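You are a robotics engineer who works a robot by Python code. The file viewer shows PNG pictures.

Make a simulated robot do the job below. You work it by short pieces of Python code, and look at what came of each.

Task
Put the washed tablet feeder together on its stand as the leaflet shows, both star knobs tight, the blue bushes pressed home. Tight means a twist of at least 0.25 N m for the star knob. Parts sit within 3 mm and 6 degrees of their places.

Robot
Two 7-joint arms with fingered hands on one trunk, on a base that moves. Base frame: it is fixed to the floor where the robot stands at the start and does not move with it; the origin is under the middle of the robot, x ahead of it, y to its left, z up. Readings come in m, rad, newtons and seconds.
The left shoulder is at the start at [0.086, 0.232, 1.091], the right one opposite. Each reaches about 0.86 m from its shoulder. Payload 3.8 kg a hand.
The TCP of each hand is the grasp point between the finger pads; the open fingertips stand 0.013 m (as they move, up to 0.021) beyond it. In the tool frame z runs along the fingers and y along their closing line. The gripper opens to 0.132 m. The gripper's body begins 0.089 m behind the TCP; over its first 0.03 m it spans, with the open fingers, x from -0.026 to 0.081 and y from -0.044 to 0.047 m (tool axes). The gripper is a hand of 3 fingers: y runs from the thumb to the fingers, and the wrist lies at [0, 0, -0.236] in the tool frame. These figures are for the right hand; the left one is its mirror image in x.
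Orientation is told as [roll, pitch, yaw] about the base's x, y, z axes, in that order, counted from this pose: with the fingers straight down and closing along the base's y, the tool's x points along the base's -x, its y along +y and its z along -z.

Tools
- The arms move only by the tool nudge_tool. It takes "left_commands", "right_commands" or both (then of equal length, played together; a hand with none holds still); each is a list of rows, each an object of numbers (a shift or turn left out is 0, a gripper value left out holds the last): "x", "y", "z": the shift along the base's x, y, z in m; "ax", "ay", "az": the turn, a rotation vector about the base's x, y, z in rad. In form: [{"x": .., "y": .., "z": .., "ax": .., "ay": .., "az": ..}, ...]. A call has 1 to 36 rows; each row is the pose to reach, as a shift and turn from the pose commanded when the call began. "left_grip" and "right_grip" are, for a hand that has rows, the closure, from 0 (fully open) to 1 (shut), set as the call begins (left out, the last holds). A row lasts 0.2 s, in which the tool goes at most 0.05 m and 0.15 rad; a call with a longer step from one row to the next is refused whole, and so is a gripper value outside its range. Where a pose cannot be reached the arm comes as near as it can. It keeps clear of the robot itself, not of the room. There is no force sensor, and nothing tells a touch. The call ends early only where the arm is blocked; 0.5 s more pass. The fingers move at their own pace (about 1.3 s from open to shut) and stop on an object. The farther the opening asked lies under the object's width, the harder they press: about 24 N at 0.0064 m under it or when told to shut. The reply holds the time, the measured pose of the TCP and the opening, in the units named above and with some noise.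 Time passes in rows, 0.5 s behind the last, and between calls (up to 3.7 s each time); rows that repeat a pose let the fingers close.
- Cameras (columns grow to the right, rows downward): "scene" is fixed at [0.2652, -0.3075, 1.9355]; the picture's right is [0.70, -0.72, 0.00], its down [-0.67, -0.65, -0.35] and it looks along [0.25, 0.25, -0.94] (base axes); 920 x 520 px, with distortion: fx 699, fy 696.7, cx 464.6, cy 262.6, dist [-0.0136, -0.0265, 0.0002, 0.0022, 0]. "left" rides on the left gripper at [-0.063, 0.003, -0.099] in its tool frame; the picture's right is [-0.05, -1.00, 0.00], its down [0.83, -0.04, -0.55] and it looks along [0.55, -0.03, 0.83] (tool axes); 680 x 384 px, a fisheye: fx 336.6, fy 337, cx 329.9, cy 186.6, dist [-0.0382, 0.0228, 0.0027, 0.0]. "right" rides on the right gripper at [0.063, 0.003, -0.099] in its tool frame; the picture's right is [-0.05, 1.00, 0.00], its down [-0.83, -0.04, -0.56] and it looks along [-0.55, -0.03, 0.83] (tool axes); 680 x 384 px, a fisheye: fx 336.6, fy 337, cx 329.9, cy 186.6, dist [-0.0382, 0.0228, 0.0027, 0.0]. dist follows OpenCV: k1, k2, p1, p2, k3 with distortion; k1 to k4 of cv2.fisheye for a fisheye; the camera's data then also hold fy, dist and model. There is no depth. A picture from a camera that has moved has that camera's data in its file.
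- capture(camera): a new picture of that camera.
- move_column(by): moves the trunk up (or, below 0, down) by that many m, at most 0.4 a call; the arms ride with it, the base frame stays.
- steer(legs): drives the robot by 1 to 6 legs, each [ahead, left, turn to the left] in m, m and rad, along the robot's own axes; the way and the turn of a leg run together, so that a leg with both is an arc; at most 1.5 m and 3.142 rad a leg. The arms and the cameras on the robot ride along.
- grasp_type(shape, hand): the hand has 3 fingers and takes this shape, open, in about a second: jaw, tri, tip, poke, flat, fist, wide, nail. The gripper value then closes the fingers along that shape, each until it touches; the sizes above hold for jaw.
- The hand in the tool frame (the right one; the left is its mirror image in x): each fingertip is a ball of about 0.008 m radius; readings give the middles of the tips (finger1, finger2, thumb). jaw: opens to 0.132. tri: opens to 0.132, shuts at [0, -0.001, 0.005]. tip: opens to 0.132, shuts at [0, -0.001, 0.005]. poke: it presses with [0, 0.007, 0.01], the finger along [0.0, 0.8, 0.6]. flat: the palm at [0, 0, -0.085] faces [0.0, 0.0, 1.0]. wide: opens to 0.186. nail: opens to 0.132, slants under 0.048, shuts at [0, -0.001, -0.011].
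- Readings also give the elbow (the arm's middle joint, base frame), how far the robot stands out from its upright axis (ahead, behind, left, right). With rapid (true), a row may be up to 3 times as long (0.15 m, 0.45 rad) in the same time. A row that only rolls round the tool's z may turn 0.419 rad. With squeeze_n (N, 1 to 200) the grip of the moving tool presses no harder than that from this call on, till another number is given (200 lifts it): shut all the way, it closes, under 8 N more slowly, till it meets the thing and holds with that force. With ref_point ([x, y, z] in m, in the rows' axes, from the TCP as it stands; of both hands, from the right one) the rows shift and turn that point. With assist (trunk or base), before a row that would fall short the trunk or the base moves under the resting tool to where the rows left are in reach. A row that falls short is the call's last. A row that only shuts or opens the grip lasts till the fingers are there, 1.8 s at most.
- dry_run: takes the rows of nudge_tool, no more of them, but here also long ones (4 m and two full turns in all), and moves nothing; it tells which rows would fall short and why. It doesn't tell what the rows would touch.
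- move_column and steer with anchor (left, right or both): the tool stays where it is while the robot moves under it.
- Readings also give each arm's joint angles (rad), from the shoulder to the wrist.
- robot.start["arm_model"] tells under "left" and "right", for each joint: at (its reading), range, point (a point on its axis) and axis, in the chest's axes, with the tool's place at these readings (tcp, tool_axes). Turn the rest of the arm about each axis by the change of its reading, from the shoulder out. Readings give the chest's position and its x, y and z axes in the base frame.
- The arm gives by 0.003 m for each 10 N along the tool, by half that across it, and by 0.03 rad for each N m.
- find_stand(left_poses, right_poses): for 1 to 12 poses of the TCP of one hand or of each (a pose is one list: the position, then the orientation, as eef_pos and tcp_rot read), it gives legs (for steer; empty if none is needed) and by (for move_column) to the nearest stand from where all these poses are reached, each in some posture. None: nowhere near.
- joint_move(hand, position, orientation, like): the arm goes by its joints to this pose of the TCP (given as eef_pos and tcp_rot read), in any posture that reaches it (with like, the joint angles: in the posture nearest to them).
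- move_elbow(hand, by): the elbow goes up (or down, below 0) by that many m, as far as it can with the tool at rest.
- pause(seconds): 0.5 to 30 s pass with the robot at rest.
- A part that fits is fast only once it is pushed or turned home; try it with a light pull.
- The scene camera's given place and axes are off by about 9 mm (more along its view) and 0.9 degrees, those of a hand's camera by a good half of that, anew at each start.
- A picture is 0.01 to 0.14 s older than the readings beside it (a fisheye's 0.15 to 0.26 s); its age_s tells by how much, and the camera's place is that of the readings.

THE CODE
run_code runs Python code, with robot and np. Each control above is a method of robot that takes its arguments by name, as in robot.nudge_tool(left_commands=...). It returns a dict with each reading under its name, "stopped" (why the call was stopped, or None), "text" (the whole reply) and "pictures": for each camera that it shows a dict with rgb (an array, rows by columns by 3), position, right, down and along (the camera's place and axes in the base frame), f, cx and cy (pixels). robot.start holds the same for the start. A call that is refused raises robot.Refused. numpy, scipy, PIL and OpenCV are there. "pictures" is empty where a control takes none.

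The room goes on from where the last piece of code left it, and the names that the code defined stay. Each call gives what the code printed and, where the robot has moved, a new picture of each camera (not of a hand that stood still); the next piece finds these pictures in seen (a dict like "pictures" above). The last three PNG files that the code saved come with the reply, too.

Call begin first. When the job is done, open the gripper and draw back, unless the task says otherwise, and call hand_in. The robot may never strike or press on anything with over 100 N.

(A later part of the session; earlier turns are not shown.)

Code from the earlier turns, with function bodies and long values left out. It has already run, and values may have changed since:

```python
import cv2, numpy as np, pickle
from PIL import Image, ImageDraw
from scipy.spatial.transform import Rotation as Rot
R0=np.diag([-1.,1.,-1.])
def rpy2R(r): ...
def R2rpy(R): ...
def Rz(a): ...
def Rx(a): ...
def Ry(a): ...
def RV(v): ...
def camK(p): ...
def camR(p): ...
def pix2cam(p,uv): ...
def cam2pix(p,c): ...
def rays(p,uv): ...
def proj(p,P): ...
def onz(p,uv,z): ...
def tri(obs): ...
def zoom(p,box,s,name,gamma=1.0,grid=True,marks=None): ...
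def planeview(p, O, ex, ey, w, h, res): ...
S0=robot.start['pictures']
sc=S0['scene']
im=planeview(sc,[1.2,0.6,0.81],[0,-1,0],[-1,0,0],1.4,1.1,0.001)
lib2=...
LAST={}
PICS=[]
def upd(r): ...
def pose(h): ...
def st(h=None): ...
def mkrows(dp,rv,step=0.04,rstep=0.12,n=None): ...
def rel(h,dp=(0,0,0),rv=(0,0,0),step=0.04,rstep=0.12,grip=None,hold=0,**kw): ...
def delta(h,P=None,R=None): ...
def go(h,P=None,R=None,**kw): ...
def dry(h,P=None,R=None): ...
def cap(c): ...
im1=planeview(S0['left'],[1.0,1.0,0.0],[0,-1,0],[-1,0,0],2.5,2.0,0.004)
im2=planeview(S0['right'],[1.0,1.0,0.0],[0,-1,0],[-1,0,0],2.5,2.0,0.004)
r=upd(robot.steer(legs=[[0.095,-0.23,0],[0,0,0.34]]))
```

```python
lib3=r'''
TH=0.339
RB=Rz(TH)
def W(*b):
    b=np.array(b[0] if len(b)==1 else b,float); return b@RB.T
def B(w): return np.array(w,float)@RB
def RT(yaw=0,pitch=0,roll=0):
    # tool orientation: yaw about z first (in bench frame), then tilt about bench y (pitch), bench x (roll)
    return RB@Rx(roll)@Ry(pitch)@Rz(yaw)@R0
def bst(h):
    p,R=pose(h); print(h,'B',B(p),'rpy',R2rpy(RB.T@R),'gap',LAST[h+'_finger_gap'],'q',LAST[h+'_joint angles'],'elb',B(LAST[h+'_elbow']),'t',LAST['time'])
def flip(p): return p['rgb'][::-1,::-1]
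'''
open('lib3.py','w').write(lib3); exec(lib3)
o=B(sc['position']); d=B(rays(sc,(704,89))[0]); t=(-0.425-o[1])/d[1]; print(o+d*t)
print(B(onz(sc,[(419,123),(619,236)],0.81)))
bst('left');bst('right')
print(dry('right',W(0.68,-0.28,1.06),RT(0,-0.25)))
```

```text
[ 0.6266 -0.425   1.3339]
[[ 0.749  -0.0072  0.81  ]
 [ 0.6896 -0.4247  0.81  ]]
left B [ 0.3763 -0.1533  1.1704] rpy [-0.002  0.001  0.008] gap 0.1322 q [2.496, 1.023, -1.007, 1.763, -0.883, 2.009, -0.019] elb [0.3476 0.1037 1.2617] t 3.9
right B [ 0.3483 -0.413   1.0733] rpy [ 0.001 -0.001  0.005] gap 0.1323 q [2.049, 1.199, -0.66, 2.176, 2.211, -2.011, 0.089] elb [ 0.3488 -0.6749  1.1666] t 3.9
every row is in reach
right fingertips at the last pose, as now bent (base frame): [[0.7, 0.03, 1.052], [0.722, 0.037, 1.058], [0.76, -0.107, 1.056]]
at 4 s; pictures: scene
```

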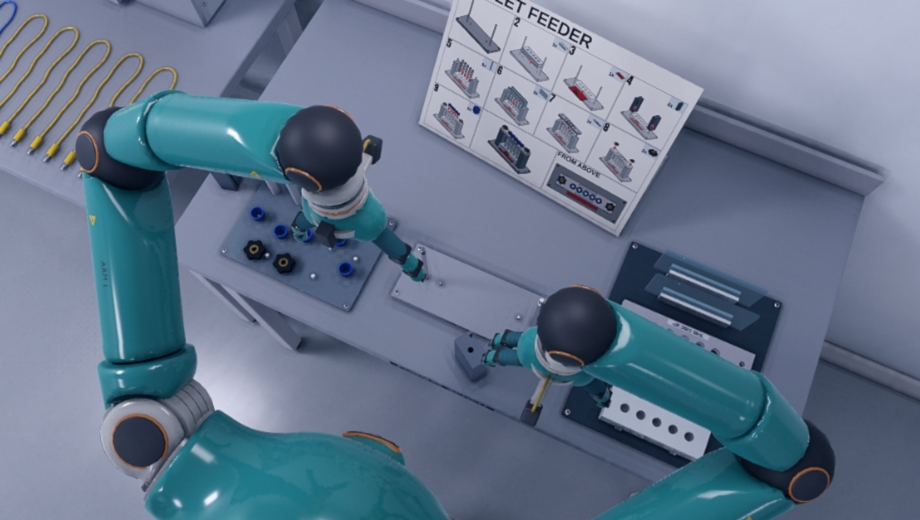

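```python
BL,BR=B(onz(sc,[(419,123),(619,236)],0.81)); e=(BR-BL)/np.linalg.norm(BR-BL)
t=((BR-o)@e)/(d@e); TR=o+d*t; print(TR, np.linalg.norm(TR-BR), np.degrees(np.arcsin((TR-BR)[2]/np.linalg.norm(TR-BR))))
r=go('left',W(0.38,0.02,1.15)); bst('left')
r=go('right',W(0.62,-0.26,1.04),RT(-0.14,-0.25)); bst('right')
p=cap('right'); zoom(flip(p),(0,0,680,384),2,'a.png',grid=False)
```

```text
[ 0.8343 -0.4453  1.0729] 0.3007409512217282 60.93638967342825
left B [0.3804 0.0229 1.1491] rpy [-0.003 -0.001  0.005] gap 0.1322 q [2.625, 1.573, -1.33, 1.906, -0.874, 2.014, -0.499] elb [0.233  0.2428 1.2372] t 5.3
right B [ 0.6195 -0.2585  1.039 ] rpy [ 0.031 -0.242 -0.144] gap 0.1323 q [2.299, 0.674, -1.258, 1.23, 1.607, -1.695, -0.356] elb [ 0.4093 -0.5048  1.1933] t 7.4
at 7 s; pictures: scene, right, left, a.png
```

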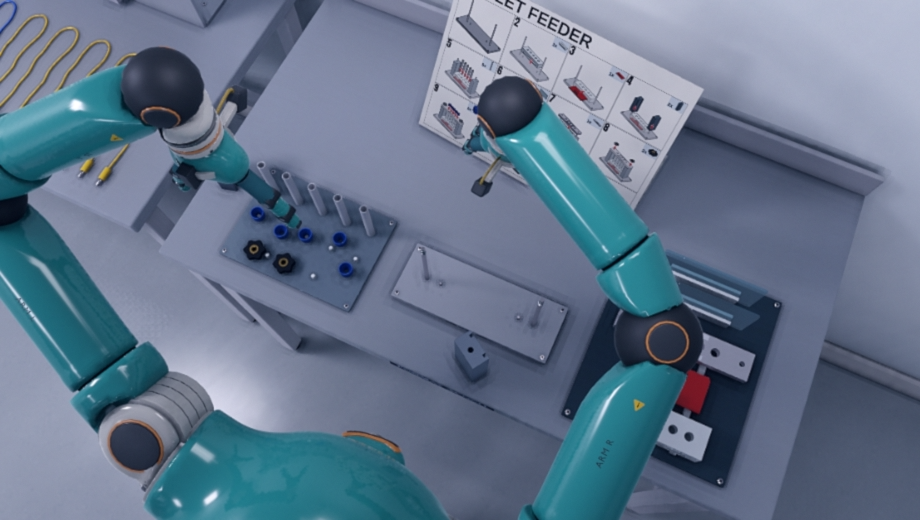

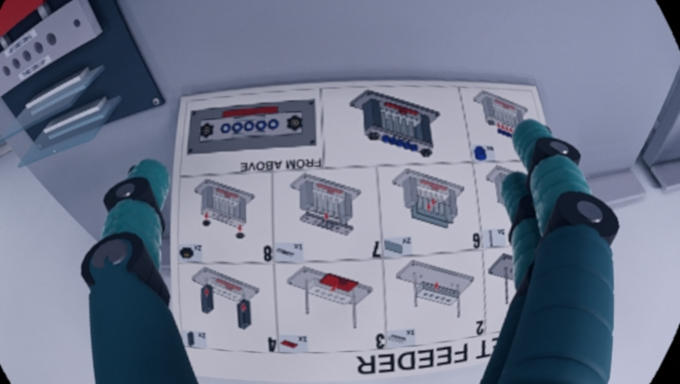

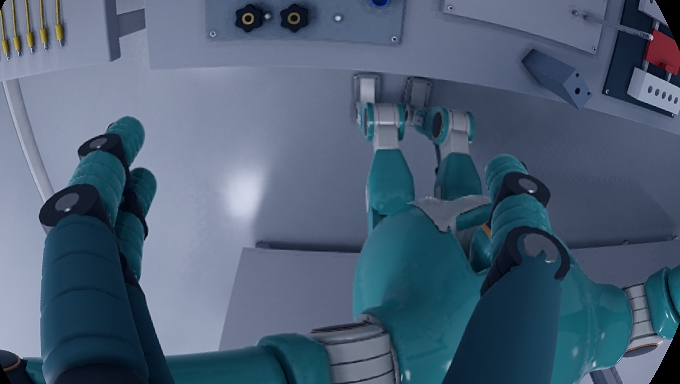

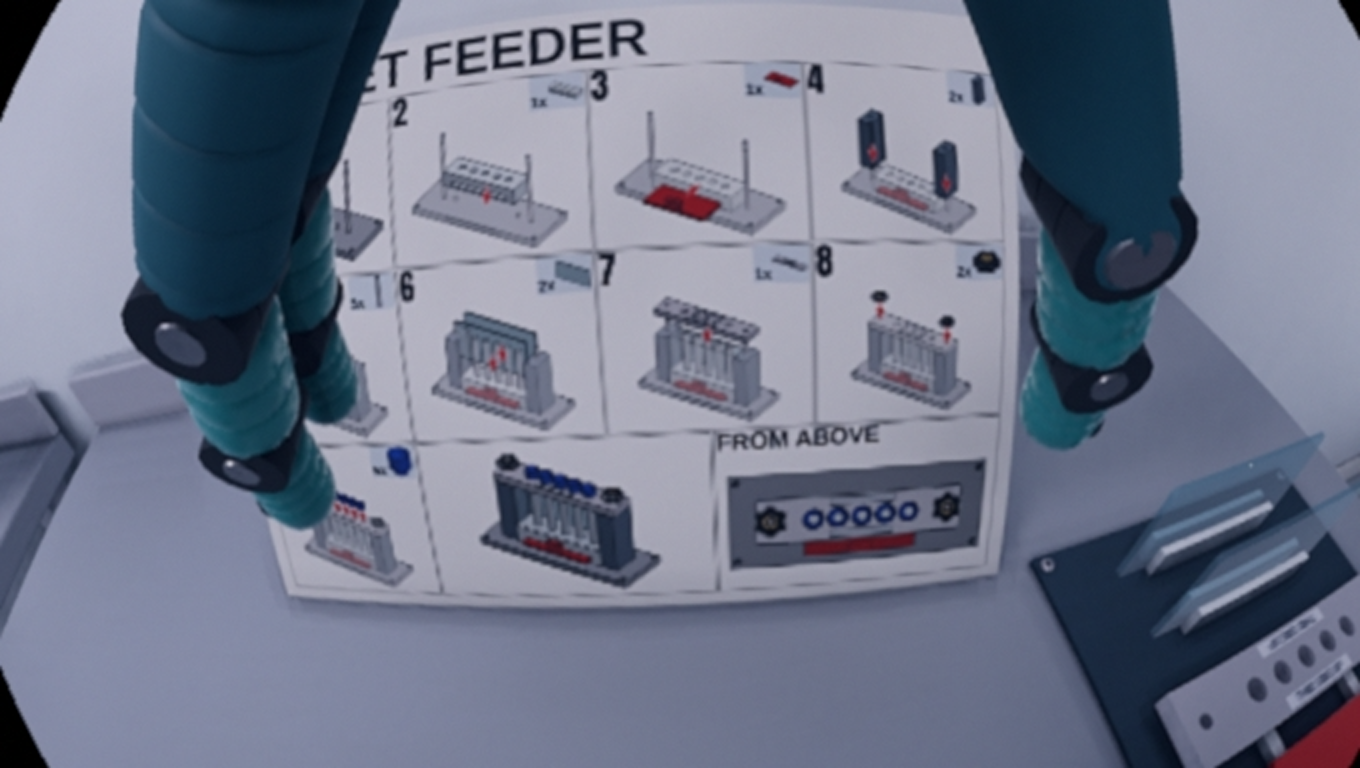

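```python
up=(TR-BR)/np.linalg.norm(TR-BR); nrm=np.cross(e,up); print(nrm)
LP=[]
def leafshot(a,b,dist=0.06):
    P=BL+e*a+up*b+nrm*dist
    R=RB@Rz(-0.14)@Ry(-0.42)@R0
    go('right',W(P),R,hold=1); 
    p=cap('right'); LP.append(p)
    im=planeview(p,W(BL+e*(a-0.11)+up*(b+0.065)),W(e),W(-up),0.22,0.13,0.00015)
    return im
for i,(a,b) in enumerate([(0.17,0.21),(0.31,0.21),(0.31,0.12)]):
    Image.fromarray(leafshot(a,b)).save('abc'[i]+'.png'); bst('right')
```

```text
[-0.8654  0.1231  0.4858]
right B [ 0.7208 -0.2114  1.0267] rpy [ 0.014 -0.366 -0.143] gap 0.1323 q [2.379, 0.152, -1.307, 0.201, 1.452, -1.532, -0.867] elb [ 0.3802 -0.3343  1.1735] t 8.9
right B [ 0.7542 -0.3189  1.0243] rpy [ 0.006 -0.418 -0.14 ] gap 0.1323 q [2.297, 0.562, -1.375, 0.717, 1.47, -1.482, -0.77] elb [ 0.4147 -0.4623  1.177 ] t 10.3
right B [ 0.7115 -0.3159  0.9436] rpy [-0.01  -0.42  -0.135] gap 0.1323 q [2.164, 0.714, -1.396, 1.185, 1.384, -1.426, -0.463] elb [ 0.4199 -0.5257  1.1416] t 11.4
at 11 s; pictures: scene, right, a.png, b.png, c.png
```

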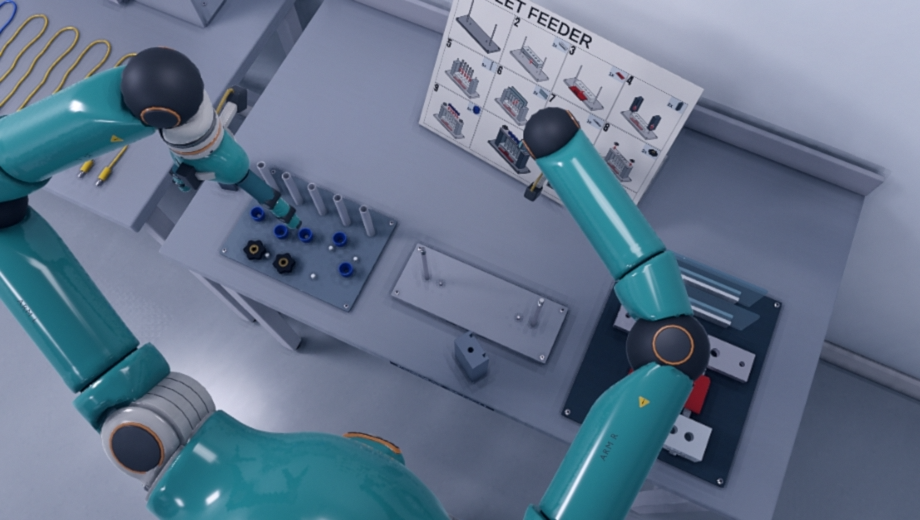

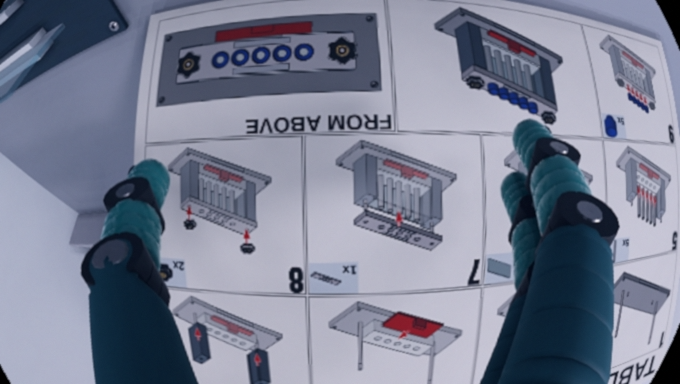

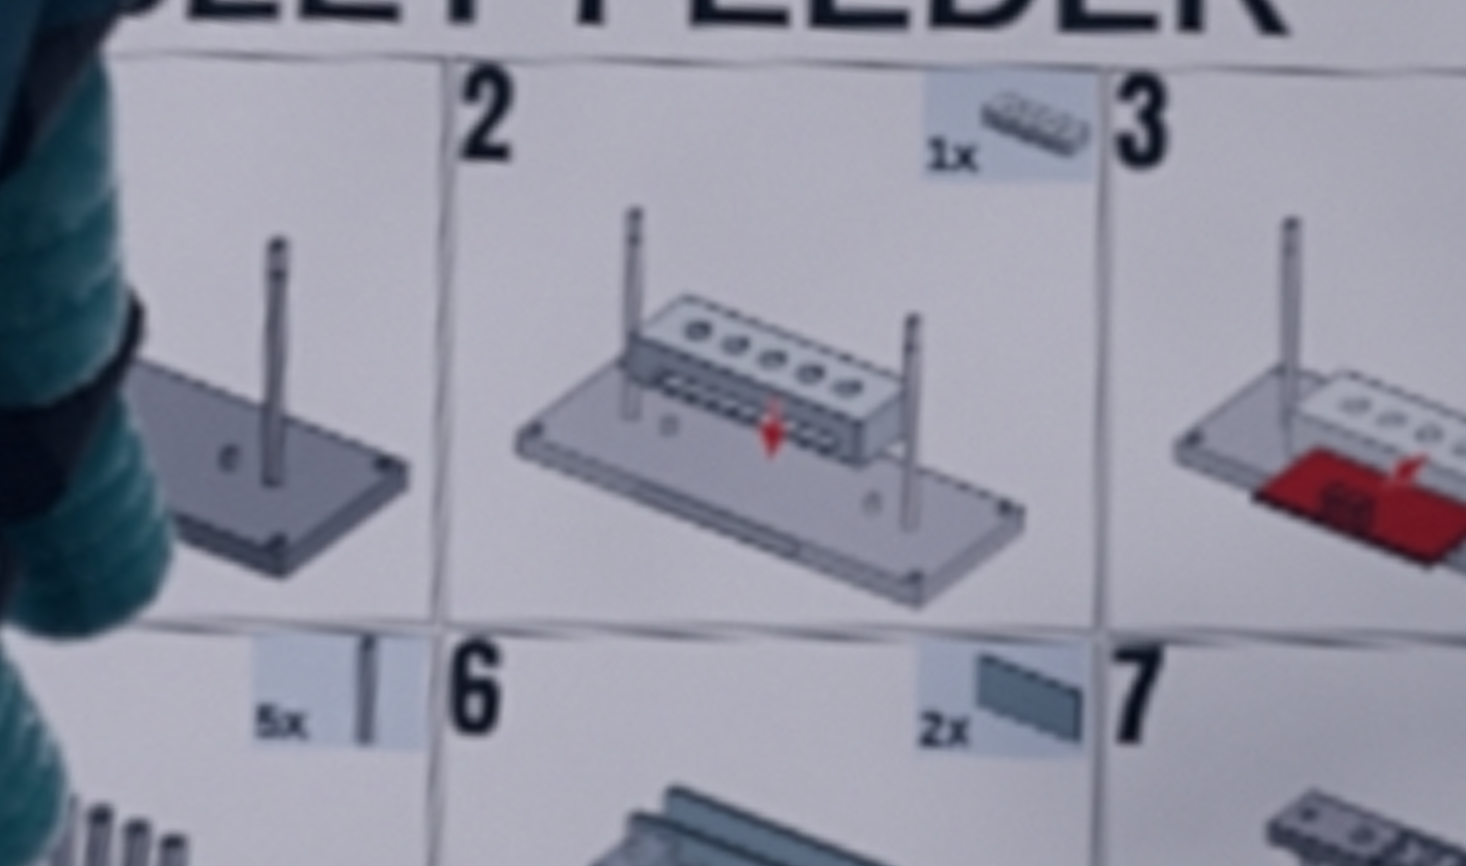

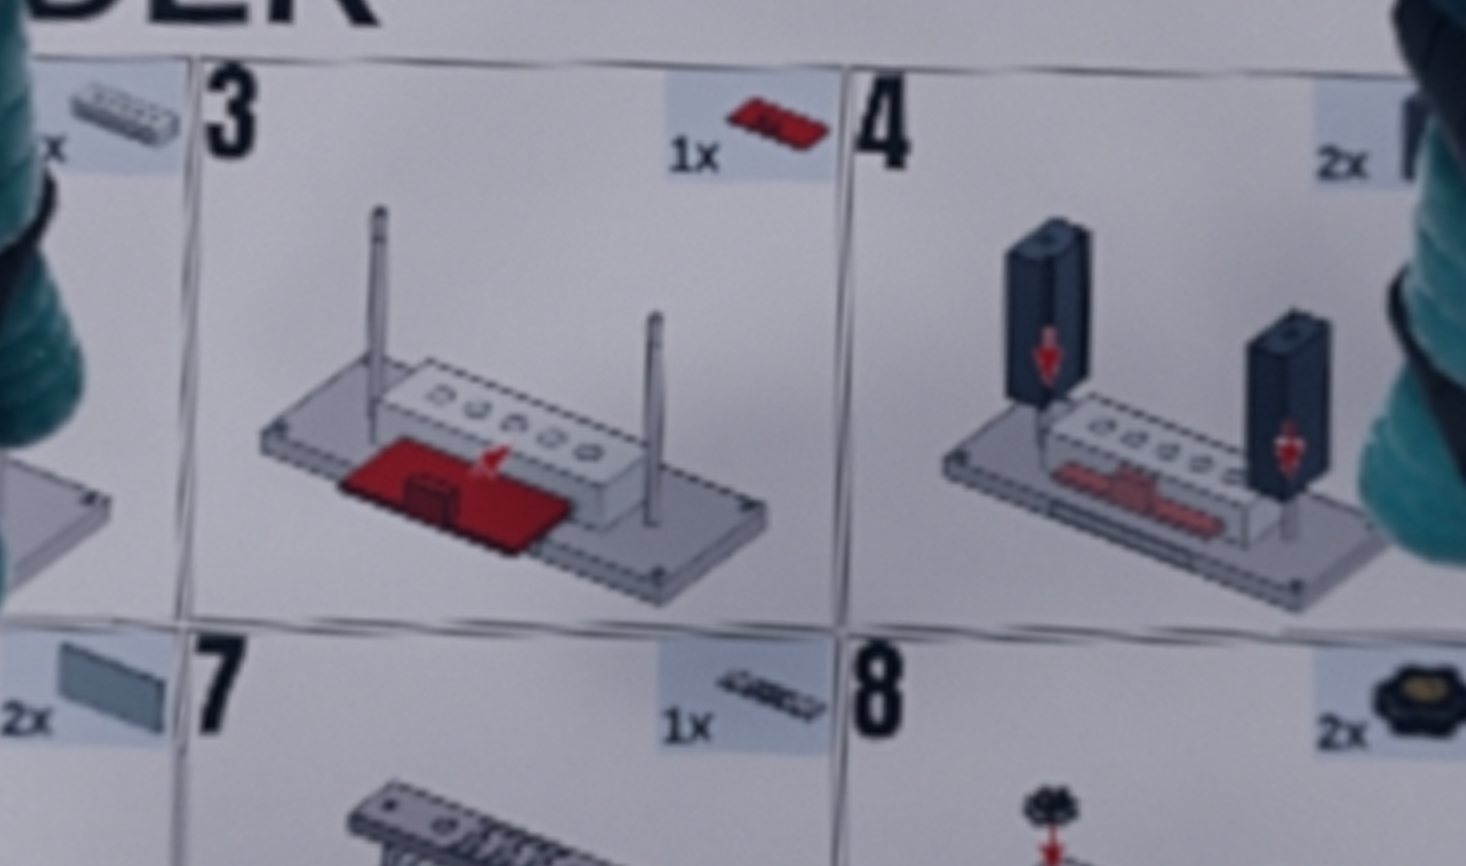

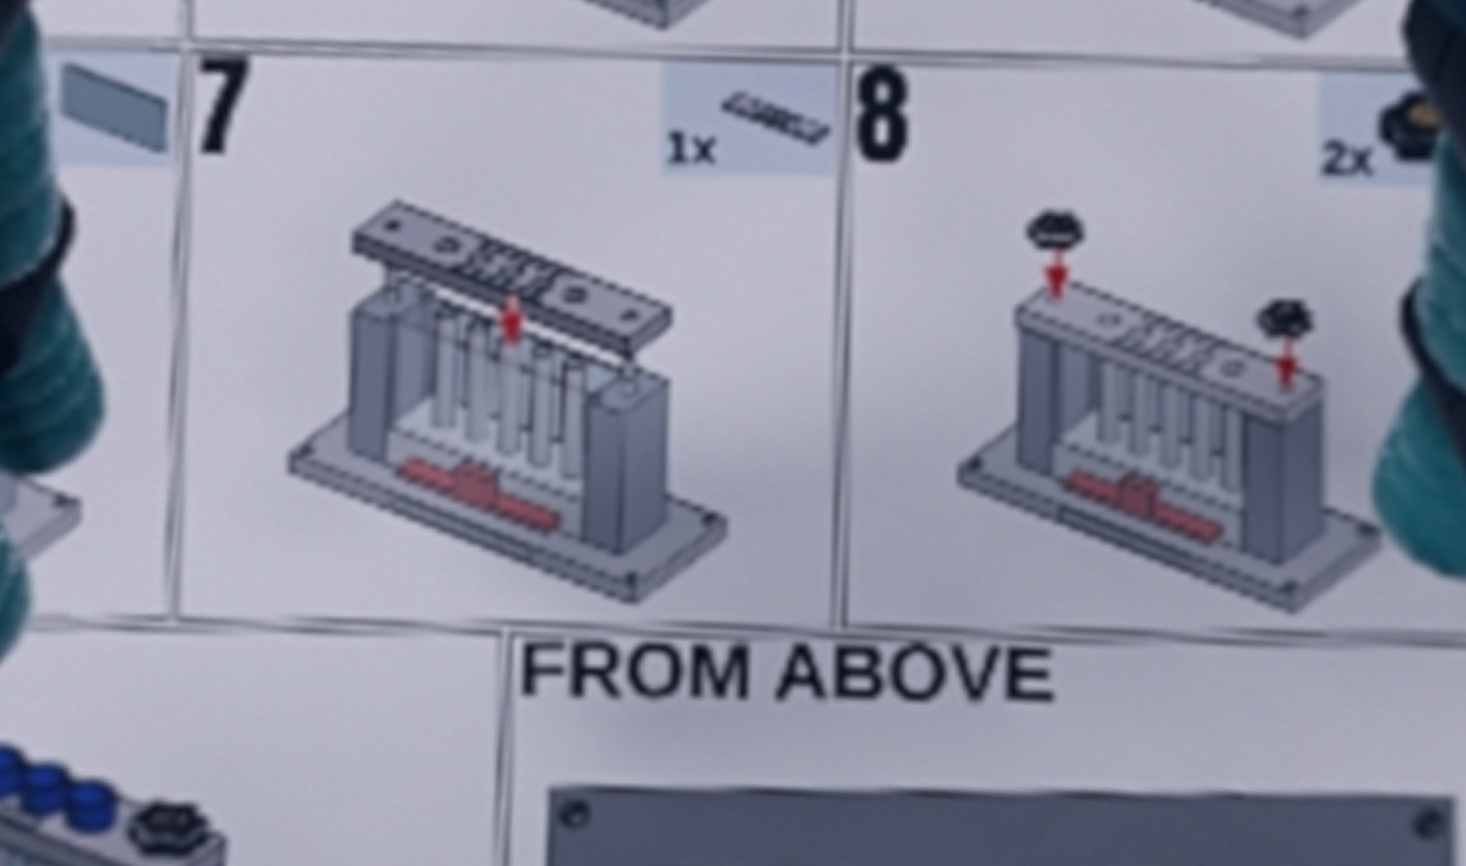

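```python
for i,(a,b) in enumerate([(0.32,0.05),(0.14,0.05),(0.13,0.125)]):
    Image.fromarray(leafshot(a,b)).save('abc'[i]+'.png'); bst('right')
```

```text
right B [ 0.676  -0.3187  0.8836] rpy [ 0.005 -0.424 -0.141] gap 0.1323 q [2.096, 0.796, -1.475, 1.442, 1.33, -1.335, -0.269] elb [ 0.4183 -0.5592  1.1264] t 12.3
right B [ 0.7029 -0.1418  0.8844] rpy [ 0.004 -0.42  -0.139] gap 0.1323 q [2.182, 0.124, -1.401, 0.555, 1.337, -1.356, -0.494] elb [ 0.4008 -0.3459  1.0999] t 13.9
right B [ 0.7121 -0.1401  0.9027] rpy [-0.001 -0.416 -0.141] gap 0.1323 q [2.215, -0.035, -1.216, 0.195, 1.216, -1.356, -0.703] elb [ 0.3697 -0.2947  1.1012] t 15.0
at 15 s; pictures: scene, right, a.png, b.png, c.png
```

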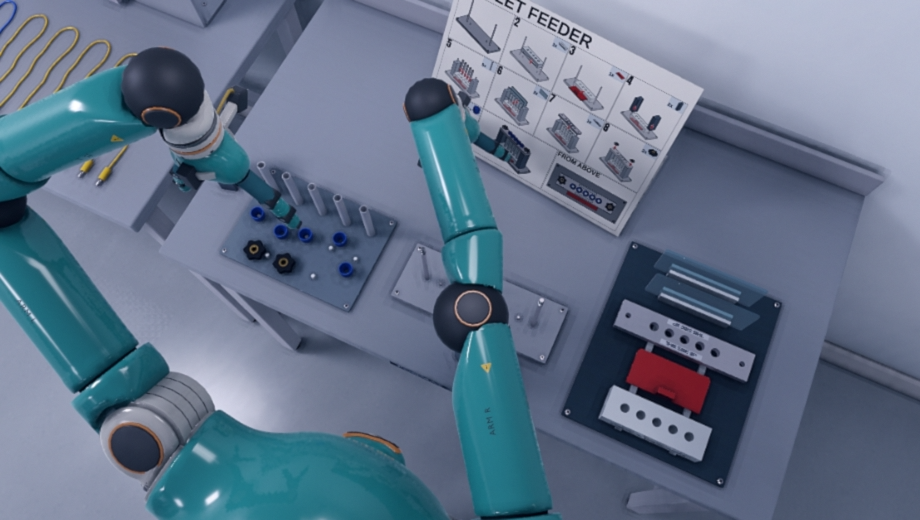

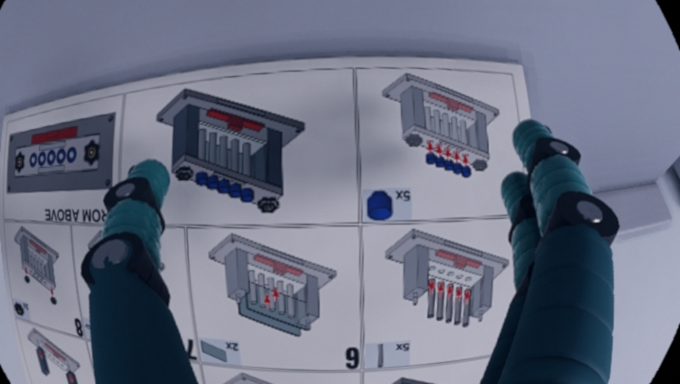

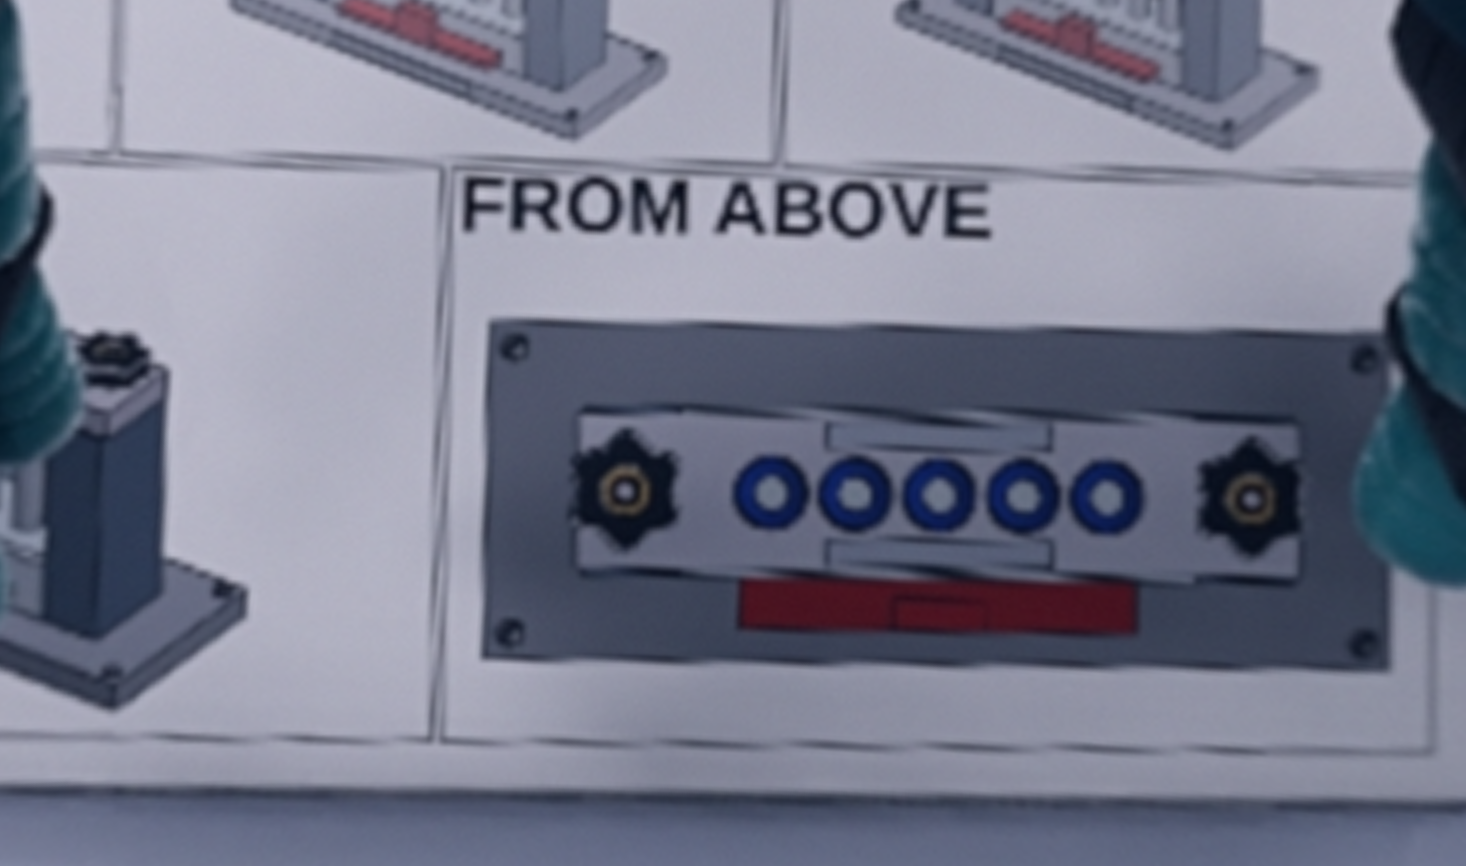

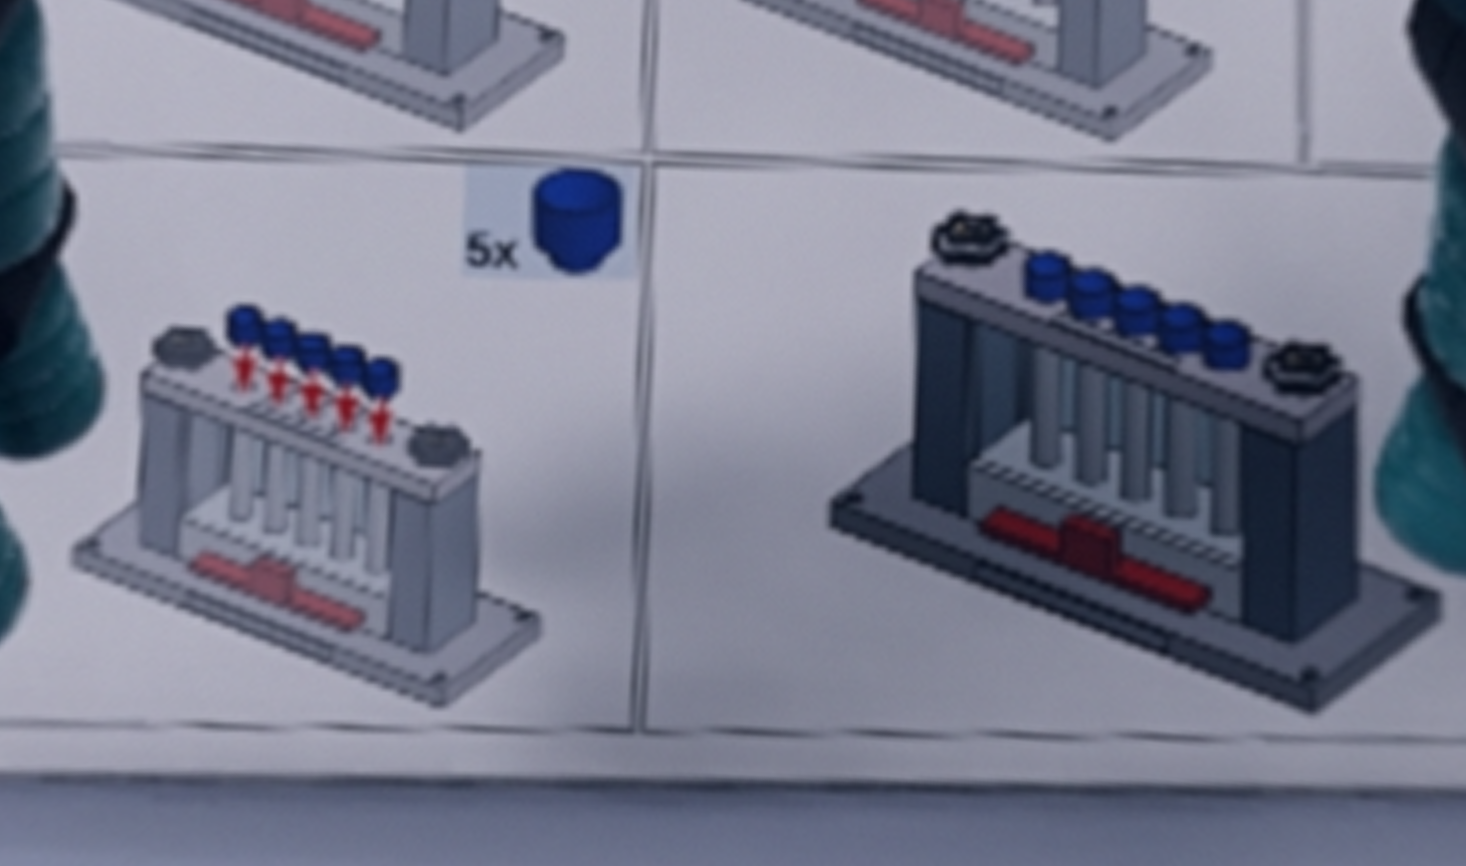

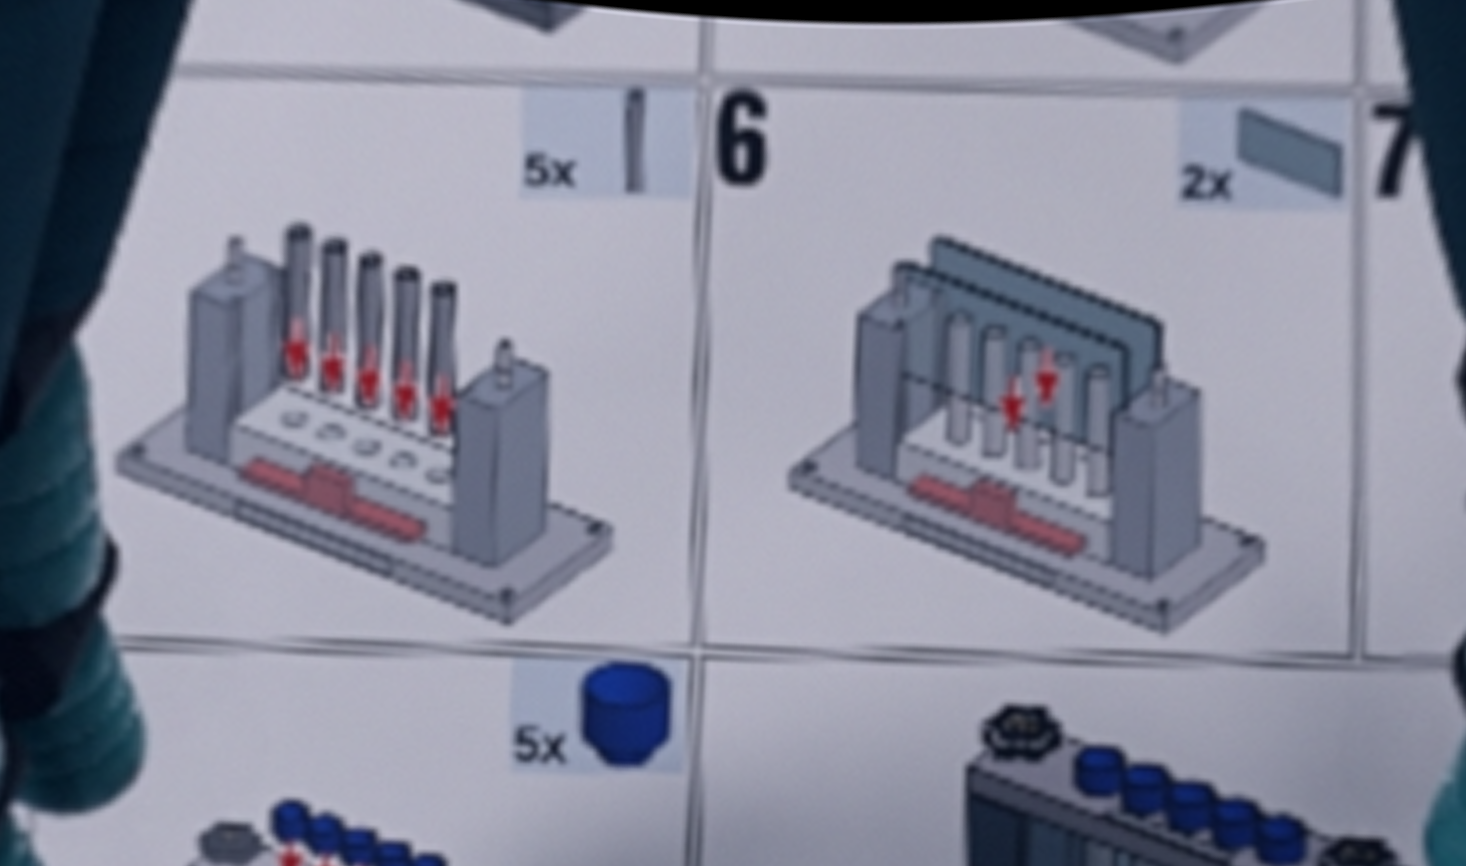

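```python
import time
go('right',W(0.66,-0.22,1.02),RT(0,-0.25)); 
go('right',W(0.46,-0.26,1.02),RT(0,0),hold=2); bst('right')
for i in range(5):
    t0=time.time(); r=upd(robot.pause(seconds=0.5)); print(r['right_eef_pos'],r['right_tcp_rot'],r['robot x, y, heading'],r['chest position'],round(time.time()-t0,2))
    p=cap('right'); print('   ',p['position'],p['along'],round(time.time()-t0,2))
zoom(p,(0,0,680,384),2,'a.png')
```

```text
right B [ 0.4603 -0.2612  1.0238] rpy [-0.001 -0.001 -0.001] gap 0.1323 q [2.267, 0.81, -1.168, 1.709, 1.916, -1.775, -0.101] elb [ 0.4036 -0.5462  1.1877] t 18.5
[0.5211, -0.0933, 1.0235] [0.001, 0.0, 0.34] [0.0989, -0.2306, 0.339] [0.1358, -0.2152, 1.0722] 0.5
    [ 0.4622 -0.1123  1.1219] [ 0.5327  0.1566 -0.8317] 2.63
[0.5211, -0.0932, 1.0235] [0.001, 0.0, 0.34] [0.099, -0.2306, 0.339] [0.1358, -0.2152, 1.0722] 0.47
    [ 0.4622 -0.1123  1.1218] [ 0.5328  0.1567 -0.8316] 2.47
[0.5211, -0.0932, 1.0235] [0.001, 0.0, 0.34] [0.099, -0.2306, 0.339] [0.1358, -0.2152, 1.0722] 0.47
    [ 0.4622 -0.1123  1.1219] [ 0.5329  0.1568 -0.8316] 2.23
[0.5211, -0.0932, 1.0235] [0.001, 0.0, 0.34] [0.099, -0.2306, 0.339] [0.1358, -0.2152, 1.0722] 0.49
    [ 0.4622 -0.1123  1.1219] [ 0.5329  0.1567 -0.8316] 2.37
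[0.5211, -0.0932, 1.0236] [0.001, 0.0, 0.34] [0.099, -0.2306, 0.339] [0.1358, -0.2152, 1.0722] 0.48
    [ 0.4622 -0.1123  1.1219] [ 0.5329  0.1567 -0.8316] 2.18
at 21 s; pictures: scene, right, a.png
```

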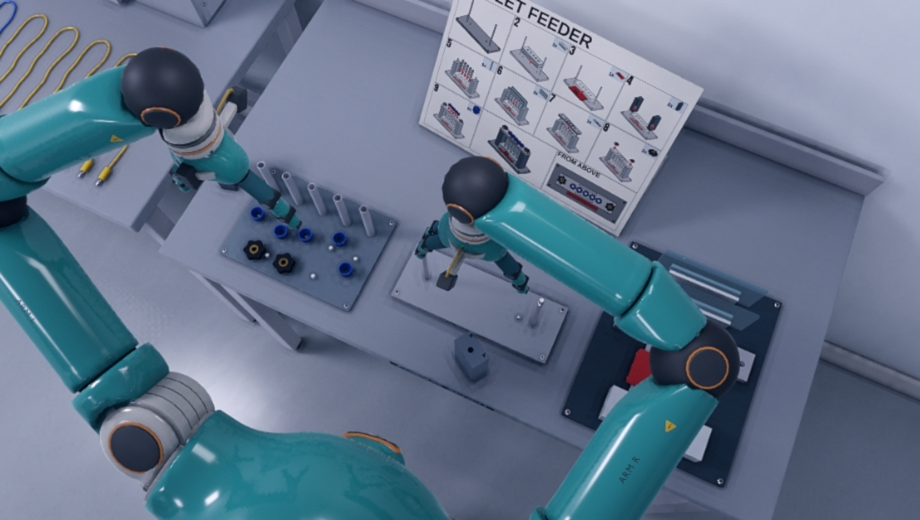

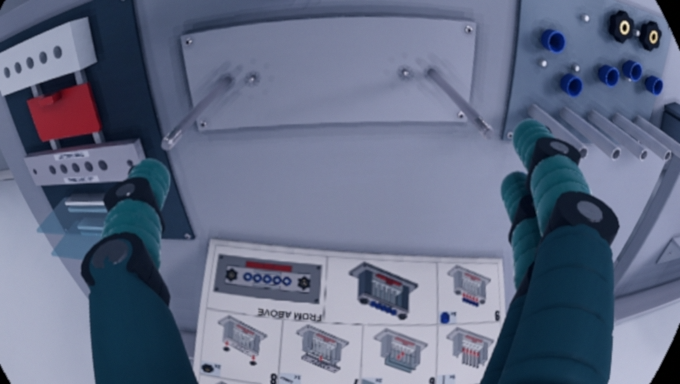

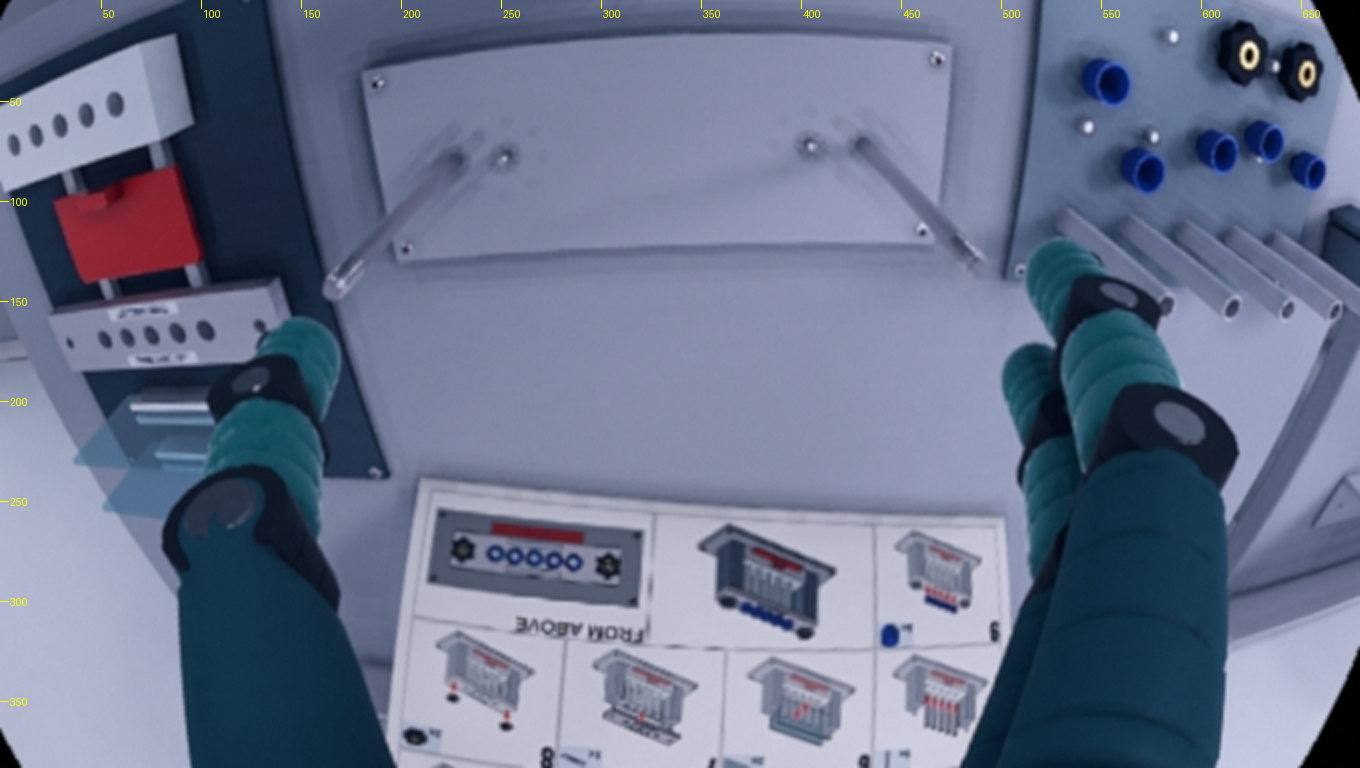

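```python
lib4=r'''
def goto(h,P,R=None,tol=0.0004,rtol=0.003,it=2,**kw):
    # P in bench frame, R in base frame
    Pw=W(P) if P is not None else pose(h)[0]
    if R is None: R=pose(h)[1]
    kw.setdefault('hold',1)
    r=go(h,Pw,R,**kw)
    if r.get('stopped'): return r
    for i in range(it):
        dp,rv=delta(h,Pw,R)
        if np.linalg.norm(dp)<tol and np.linalg.norm(rv)<rtol: break
        if np.linalg.norm(dp)>0.015 or np.linalg.norm(rv)>0.06:
            print('SHORT by',B(dp),rv); break
        r=rel(h,dp,rv,hold=1)
    return r
def lookpose(h,T,yaw,dist,pitch=0.0,roll=0.0):
    # TCP pose (bench pos, R) such that the camera's axis passes through T (bench) at dist
    R=RB@Rz(yaw)@Rx(roll)@Ry(pitch)@R0
    s=1 if h=='right' else -1
    c=np.array([0.063*s,0.003,-0.099]); a=np.array([-0.555*s,-0.03,0.831])
    return B(W(T)-R@(c+a*dist)),R
def sheet(ps,name,cols=2,s=1.0):
    ims=[cv2.resize(p['rgb'],None,fx=s,fy=s,interpolation=cv2.INTER_CUBIC) for p in ps]
    for im,p in zip(ims,ps): cv2.putText(im,str(p['id']),(5,20),cv2.FONT_HERSHEY_SIMPLEX,0.7,(255,255,0),2)
    while len(ims)%cols: ims.append(np.zeros_like(ims[0]))
    Image.fromarray(np.vstack([np.hstack(ims[i:i+cols]) for i in range(0,len(ims),cols)])).save(name)
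def short(t): return ' | '.join(l for l in t.split('\n') if 'fingertips' not in l)
'''
open('lib4.py','w').write(lib4); exec(lib4)
T=(0.50,-0.57,0.83)
goto('right',(0.42,-0.45,1.02),RT(0))
for yaw in [0,0.8,1.57,2.3,-0.8,-1.57,-2.3]:
    P,R=lookpose('right',T,yaw,0.28)
    print(yaw,P,short(dry('right',W(P),R)))
```

```text
0 [ 0.4076 -0.5646  0.9637] every row is in reach
0.8 [ 0.4318 -0.6325  0.9637] every row is in reach
1.57 [ 0.4945 -0.6624  0.9637] every row is in reach
2.3 [ 0.5575 -0.6425  0.9637] right hand would fall short: row 9, 10 (row 9: joint 6, 7 at its end (1 is at the shoulder); short by 0.006 m and 0.052 rad; another posture of the arm reaches the last pose; with assist the robot looks for a place from which the rows are in reach)
-0.8 [ 0.4395 -0.5     0.9637] every row is in reach
-1.57 [ 0.5053 -0.4776  0.9637] every row is in reach
-2.3 [ 0.5656 -0.5047  0.9637] every row is in reach
at 24 s; pictures: scene, right
```

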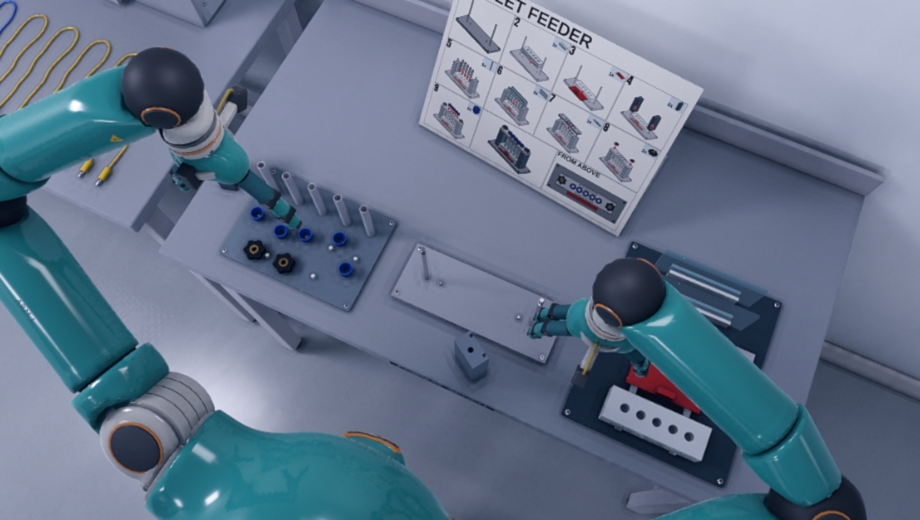

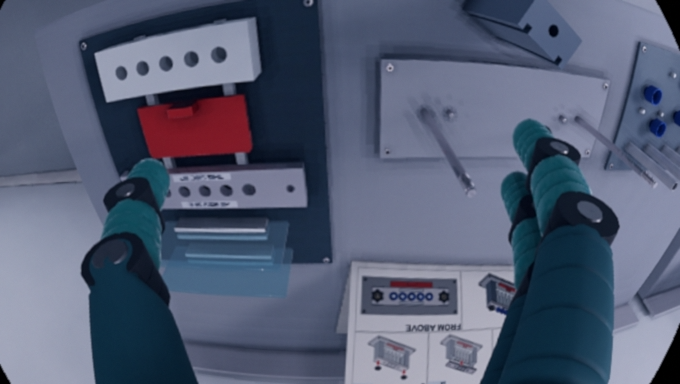

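```python
CR=[PICS[-1],cap('right')]
for yaw,dist,pitch,roll in [(0,0.28,0,0),(0.8,0.28,0,0),(1.57,0.28,0,0),(1.57,0.24,0.4,0),(0,0.24,0.3,0),(0,0.33,-0.25,0),(-0.8,0.28,0,0),(-1.57,0.28,0,0),(-2.3,0.28,0,0),(-1.57,0.24,0.4,0)]:
    P,R=lookpose('right',T,yaw,dist,pitch,roll)
    t=short(dry('right',W(P),R))
    if 'every row' not in t: print('skip',yaw,t); continue
    goto('right',P,R,it=0,hold=3); bst('right'); CR.append(cap('right'))
sheet(CR[2:8],'a.png'); sheet(CR[8:],'b.png')
```

```text
right B [ 0.4081 -0.5646  0.962 ] rpy [0.    0.001 0.   ] gap 0.1323 q [1.819, 1.787, -1.016, 2.19, 1.943, -1.658, -0.67] elb [ 0.2011 -0.7795  1.1614] t 25.1
right B [ 0.4328 -0.6309  0.9646] rpy [-0.005 -0.003  0.805] gap 0.1323 q [1.719, 1.871, -0.998, 2.018, 1.908, -1.653, -1.74] elb [ 0.1776 -0.7852  1.1658] t 27.2
right B [ 0.4932 -0.6626  0.9643] rpy [ 0.004 -0.002  1.566] gap 0.1323 q [1.768, 1.721, -1.058, 1.724, 1.824, -1.719, -2.653] elb [ 0.2217 -0.7726  1.15  ] t 29.3
right B [ 0.4968 -0.5948  0.9477] rpy [-0.004  0.402  1.569] gap 0.1323 q [1.929, 1.438, -1.225, 1.932, 1.545, -1.934, -2.234] elb [ 0.3001 -0.7275  1.1443] t 31.1
right B [ 0.4634 -0.5676  0.9486] rpy [0.007 0.298 0.005] gap 0.1323 q [2.058, 1.503, -1.435, 1.737, 2.025, -1.798, -0.857] elb [ 0.2842 -0.7355  1.1674] t 34.5
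skip 0 right hand would fall short: row 10 (row 10: joint 4 at its end (1 is at the shoulder); short by 0.011 m and 0.052 rad; another posture of the arm reaches the last pose; with assist the robot looks for a place from which the rows are in reach)
right B [ 0.4374 -0.4988  0.9628] rpy [-0.006 -0.002 -0.803] gap 0.1323 q [2.222, 1.567, -1.442, 2.128, 1.936, -1.583, 0.279] elb [ 0.2656 -0.74    1.186 ] t 36.8
right B [ 0.5064 -0.4779  0.9643] rpy [ 0.003  0.003 -1.574] gap 0.1323 q [2.25, 1.388, -1.511, 1.862, 1.911, -1.567, 0.956] elb [ 0.3105 -0.7034  1.1906] t 38.9
right B [ 0.5632 -0.5039  0.9638] rpy [ 0.001 -0.001 -2.299] gap 0.1323 q [2.213, 1.304, -1.552, 1.597, 1.885, -1.574, 1.487] elb [ 0.3288 -0.6871  1.1929] t 41.0
right B [ 0.507  -0.5457  0.9507] rpy [ 0.006  0.403 -1.568] gap 0.1323 q [2.026, 1.681, -1.459, 1.768, 2.178, -1.349, 0.494] elb [ 0.2353 -0.7671  1.1663] t 43.1
at 43 s; pictures: scene, right, a.png, b.png
```

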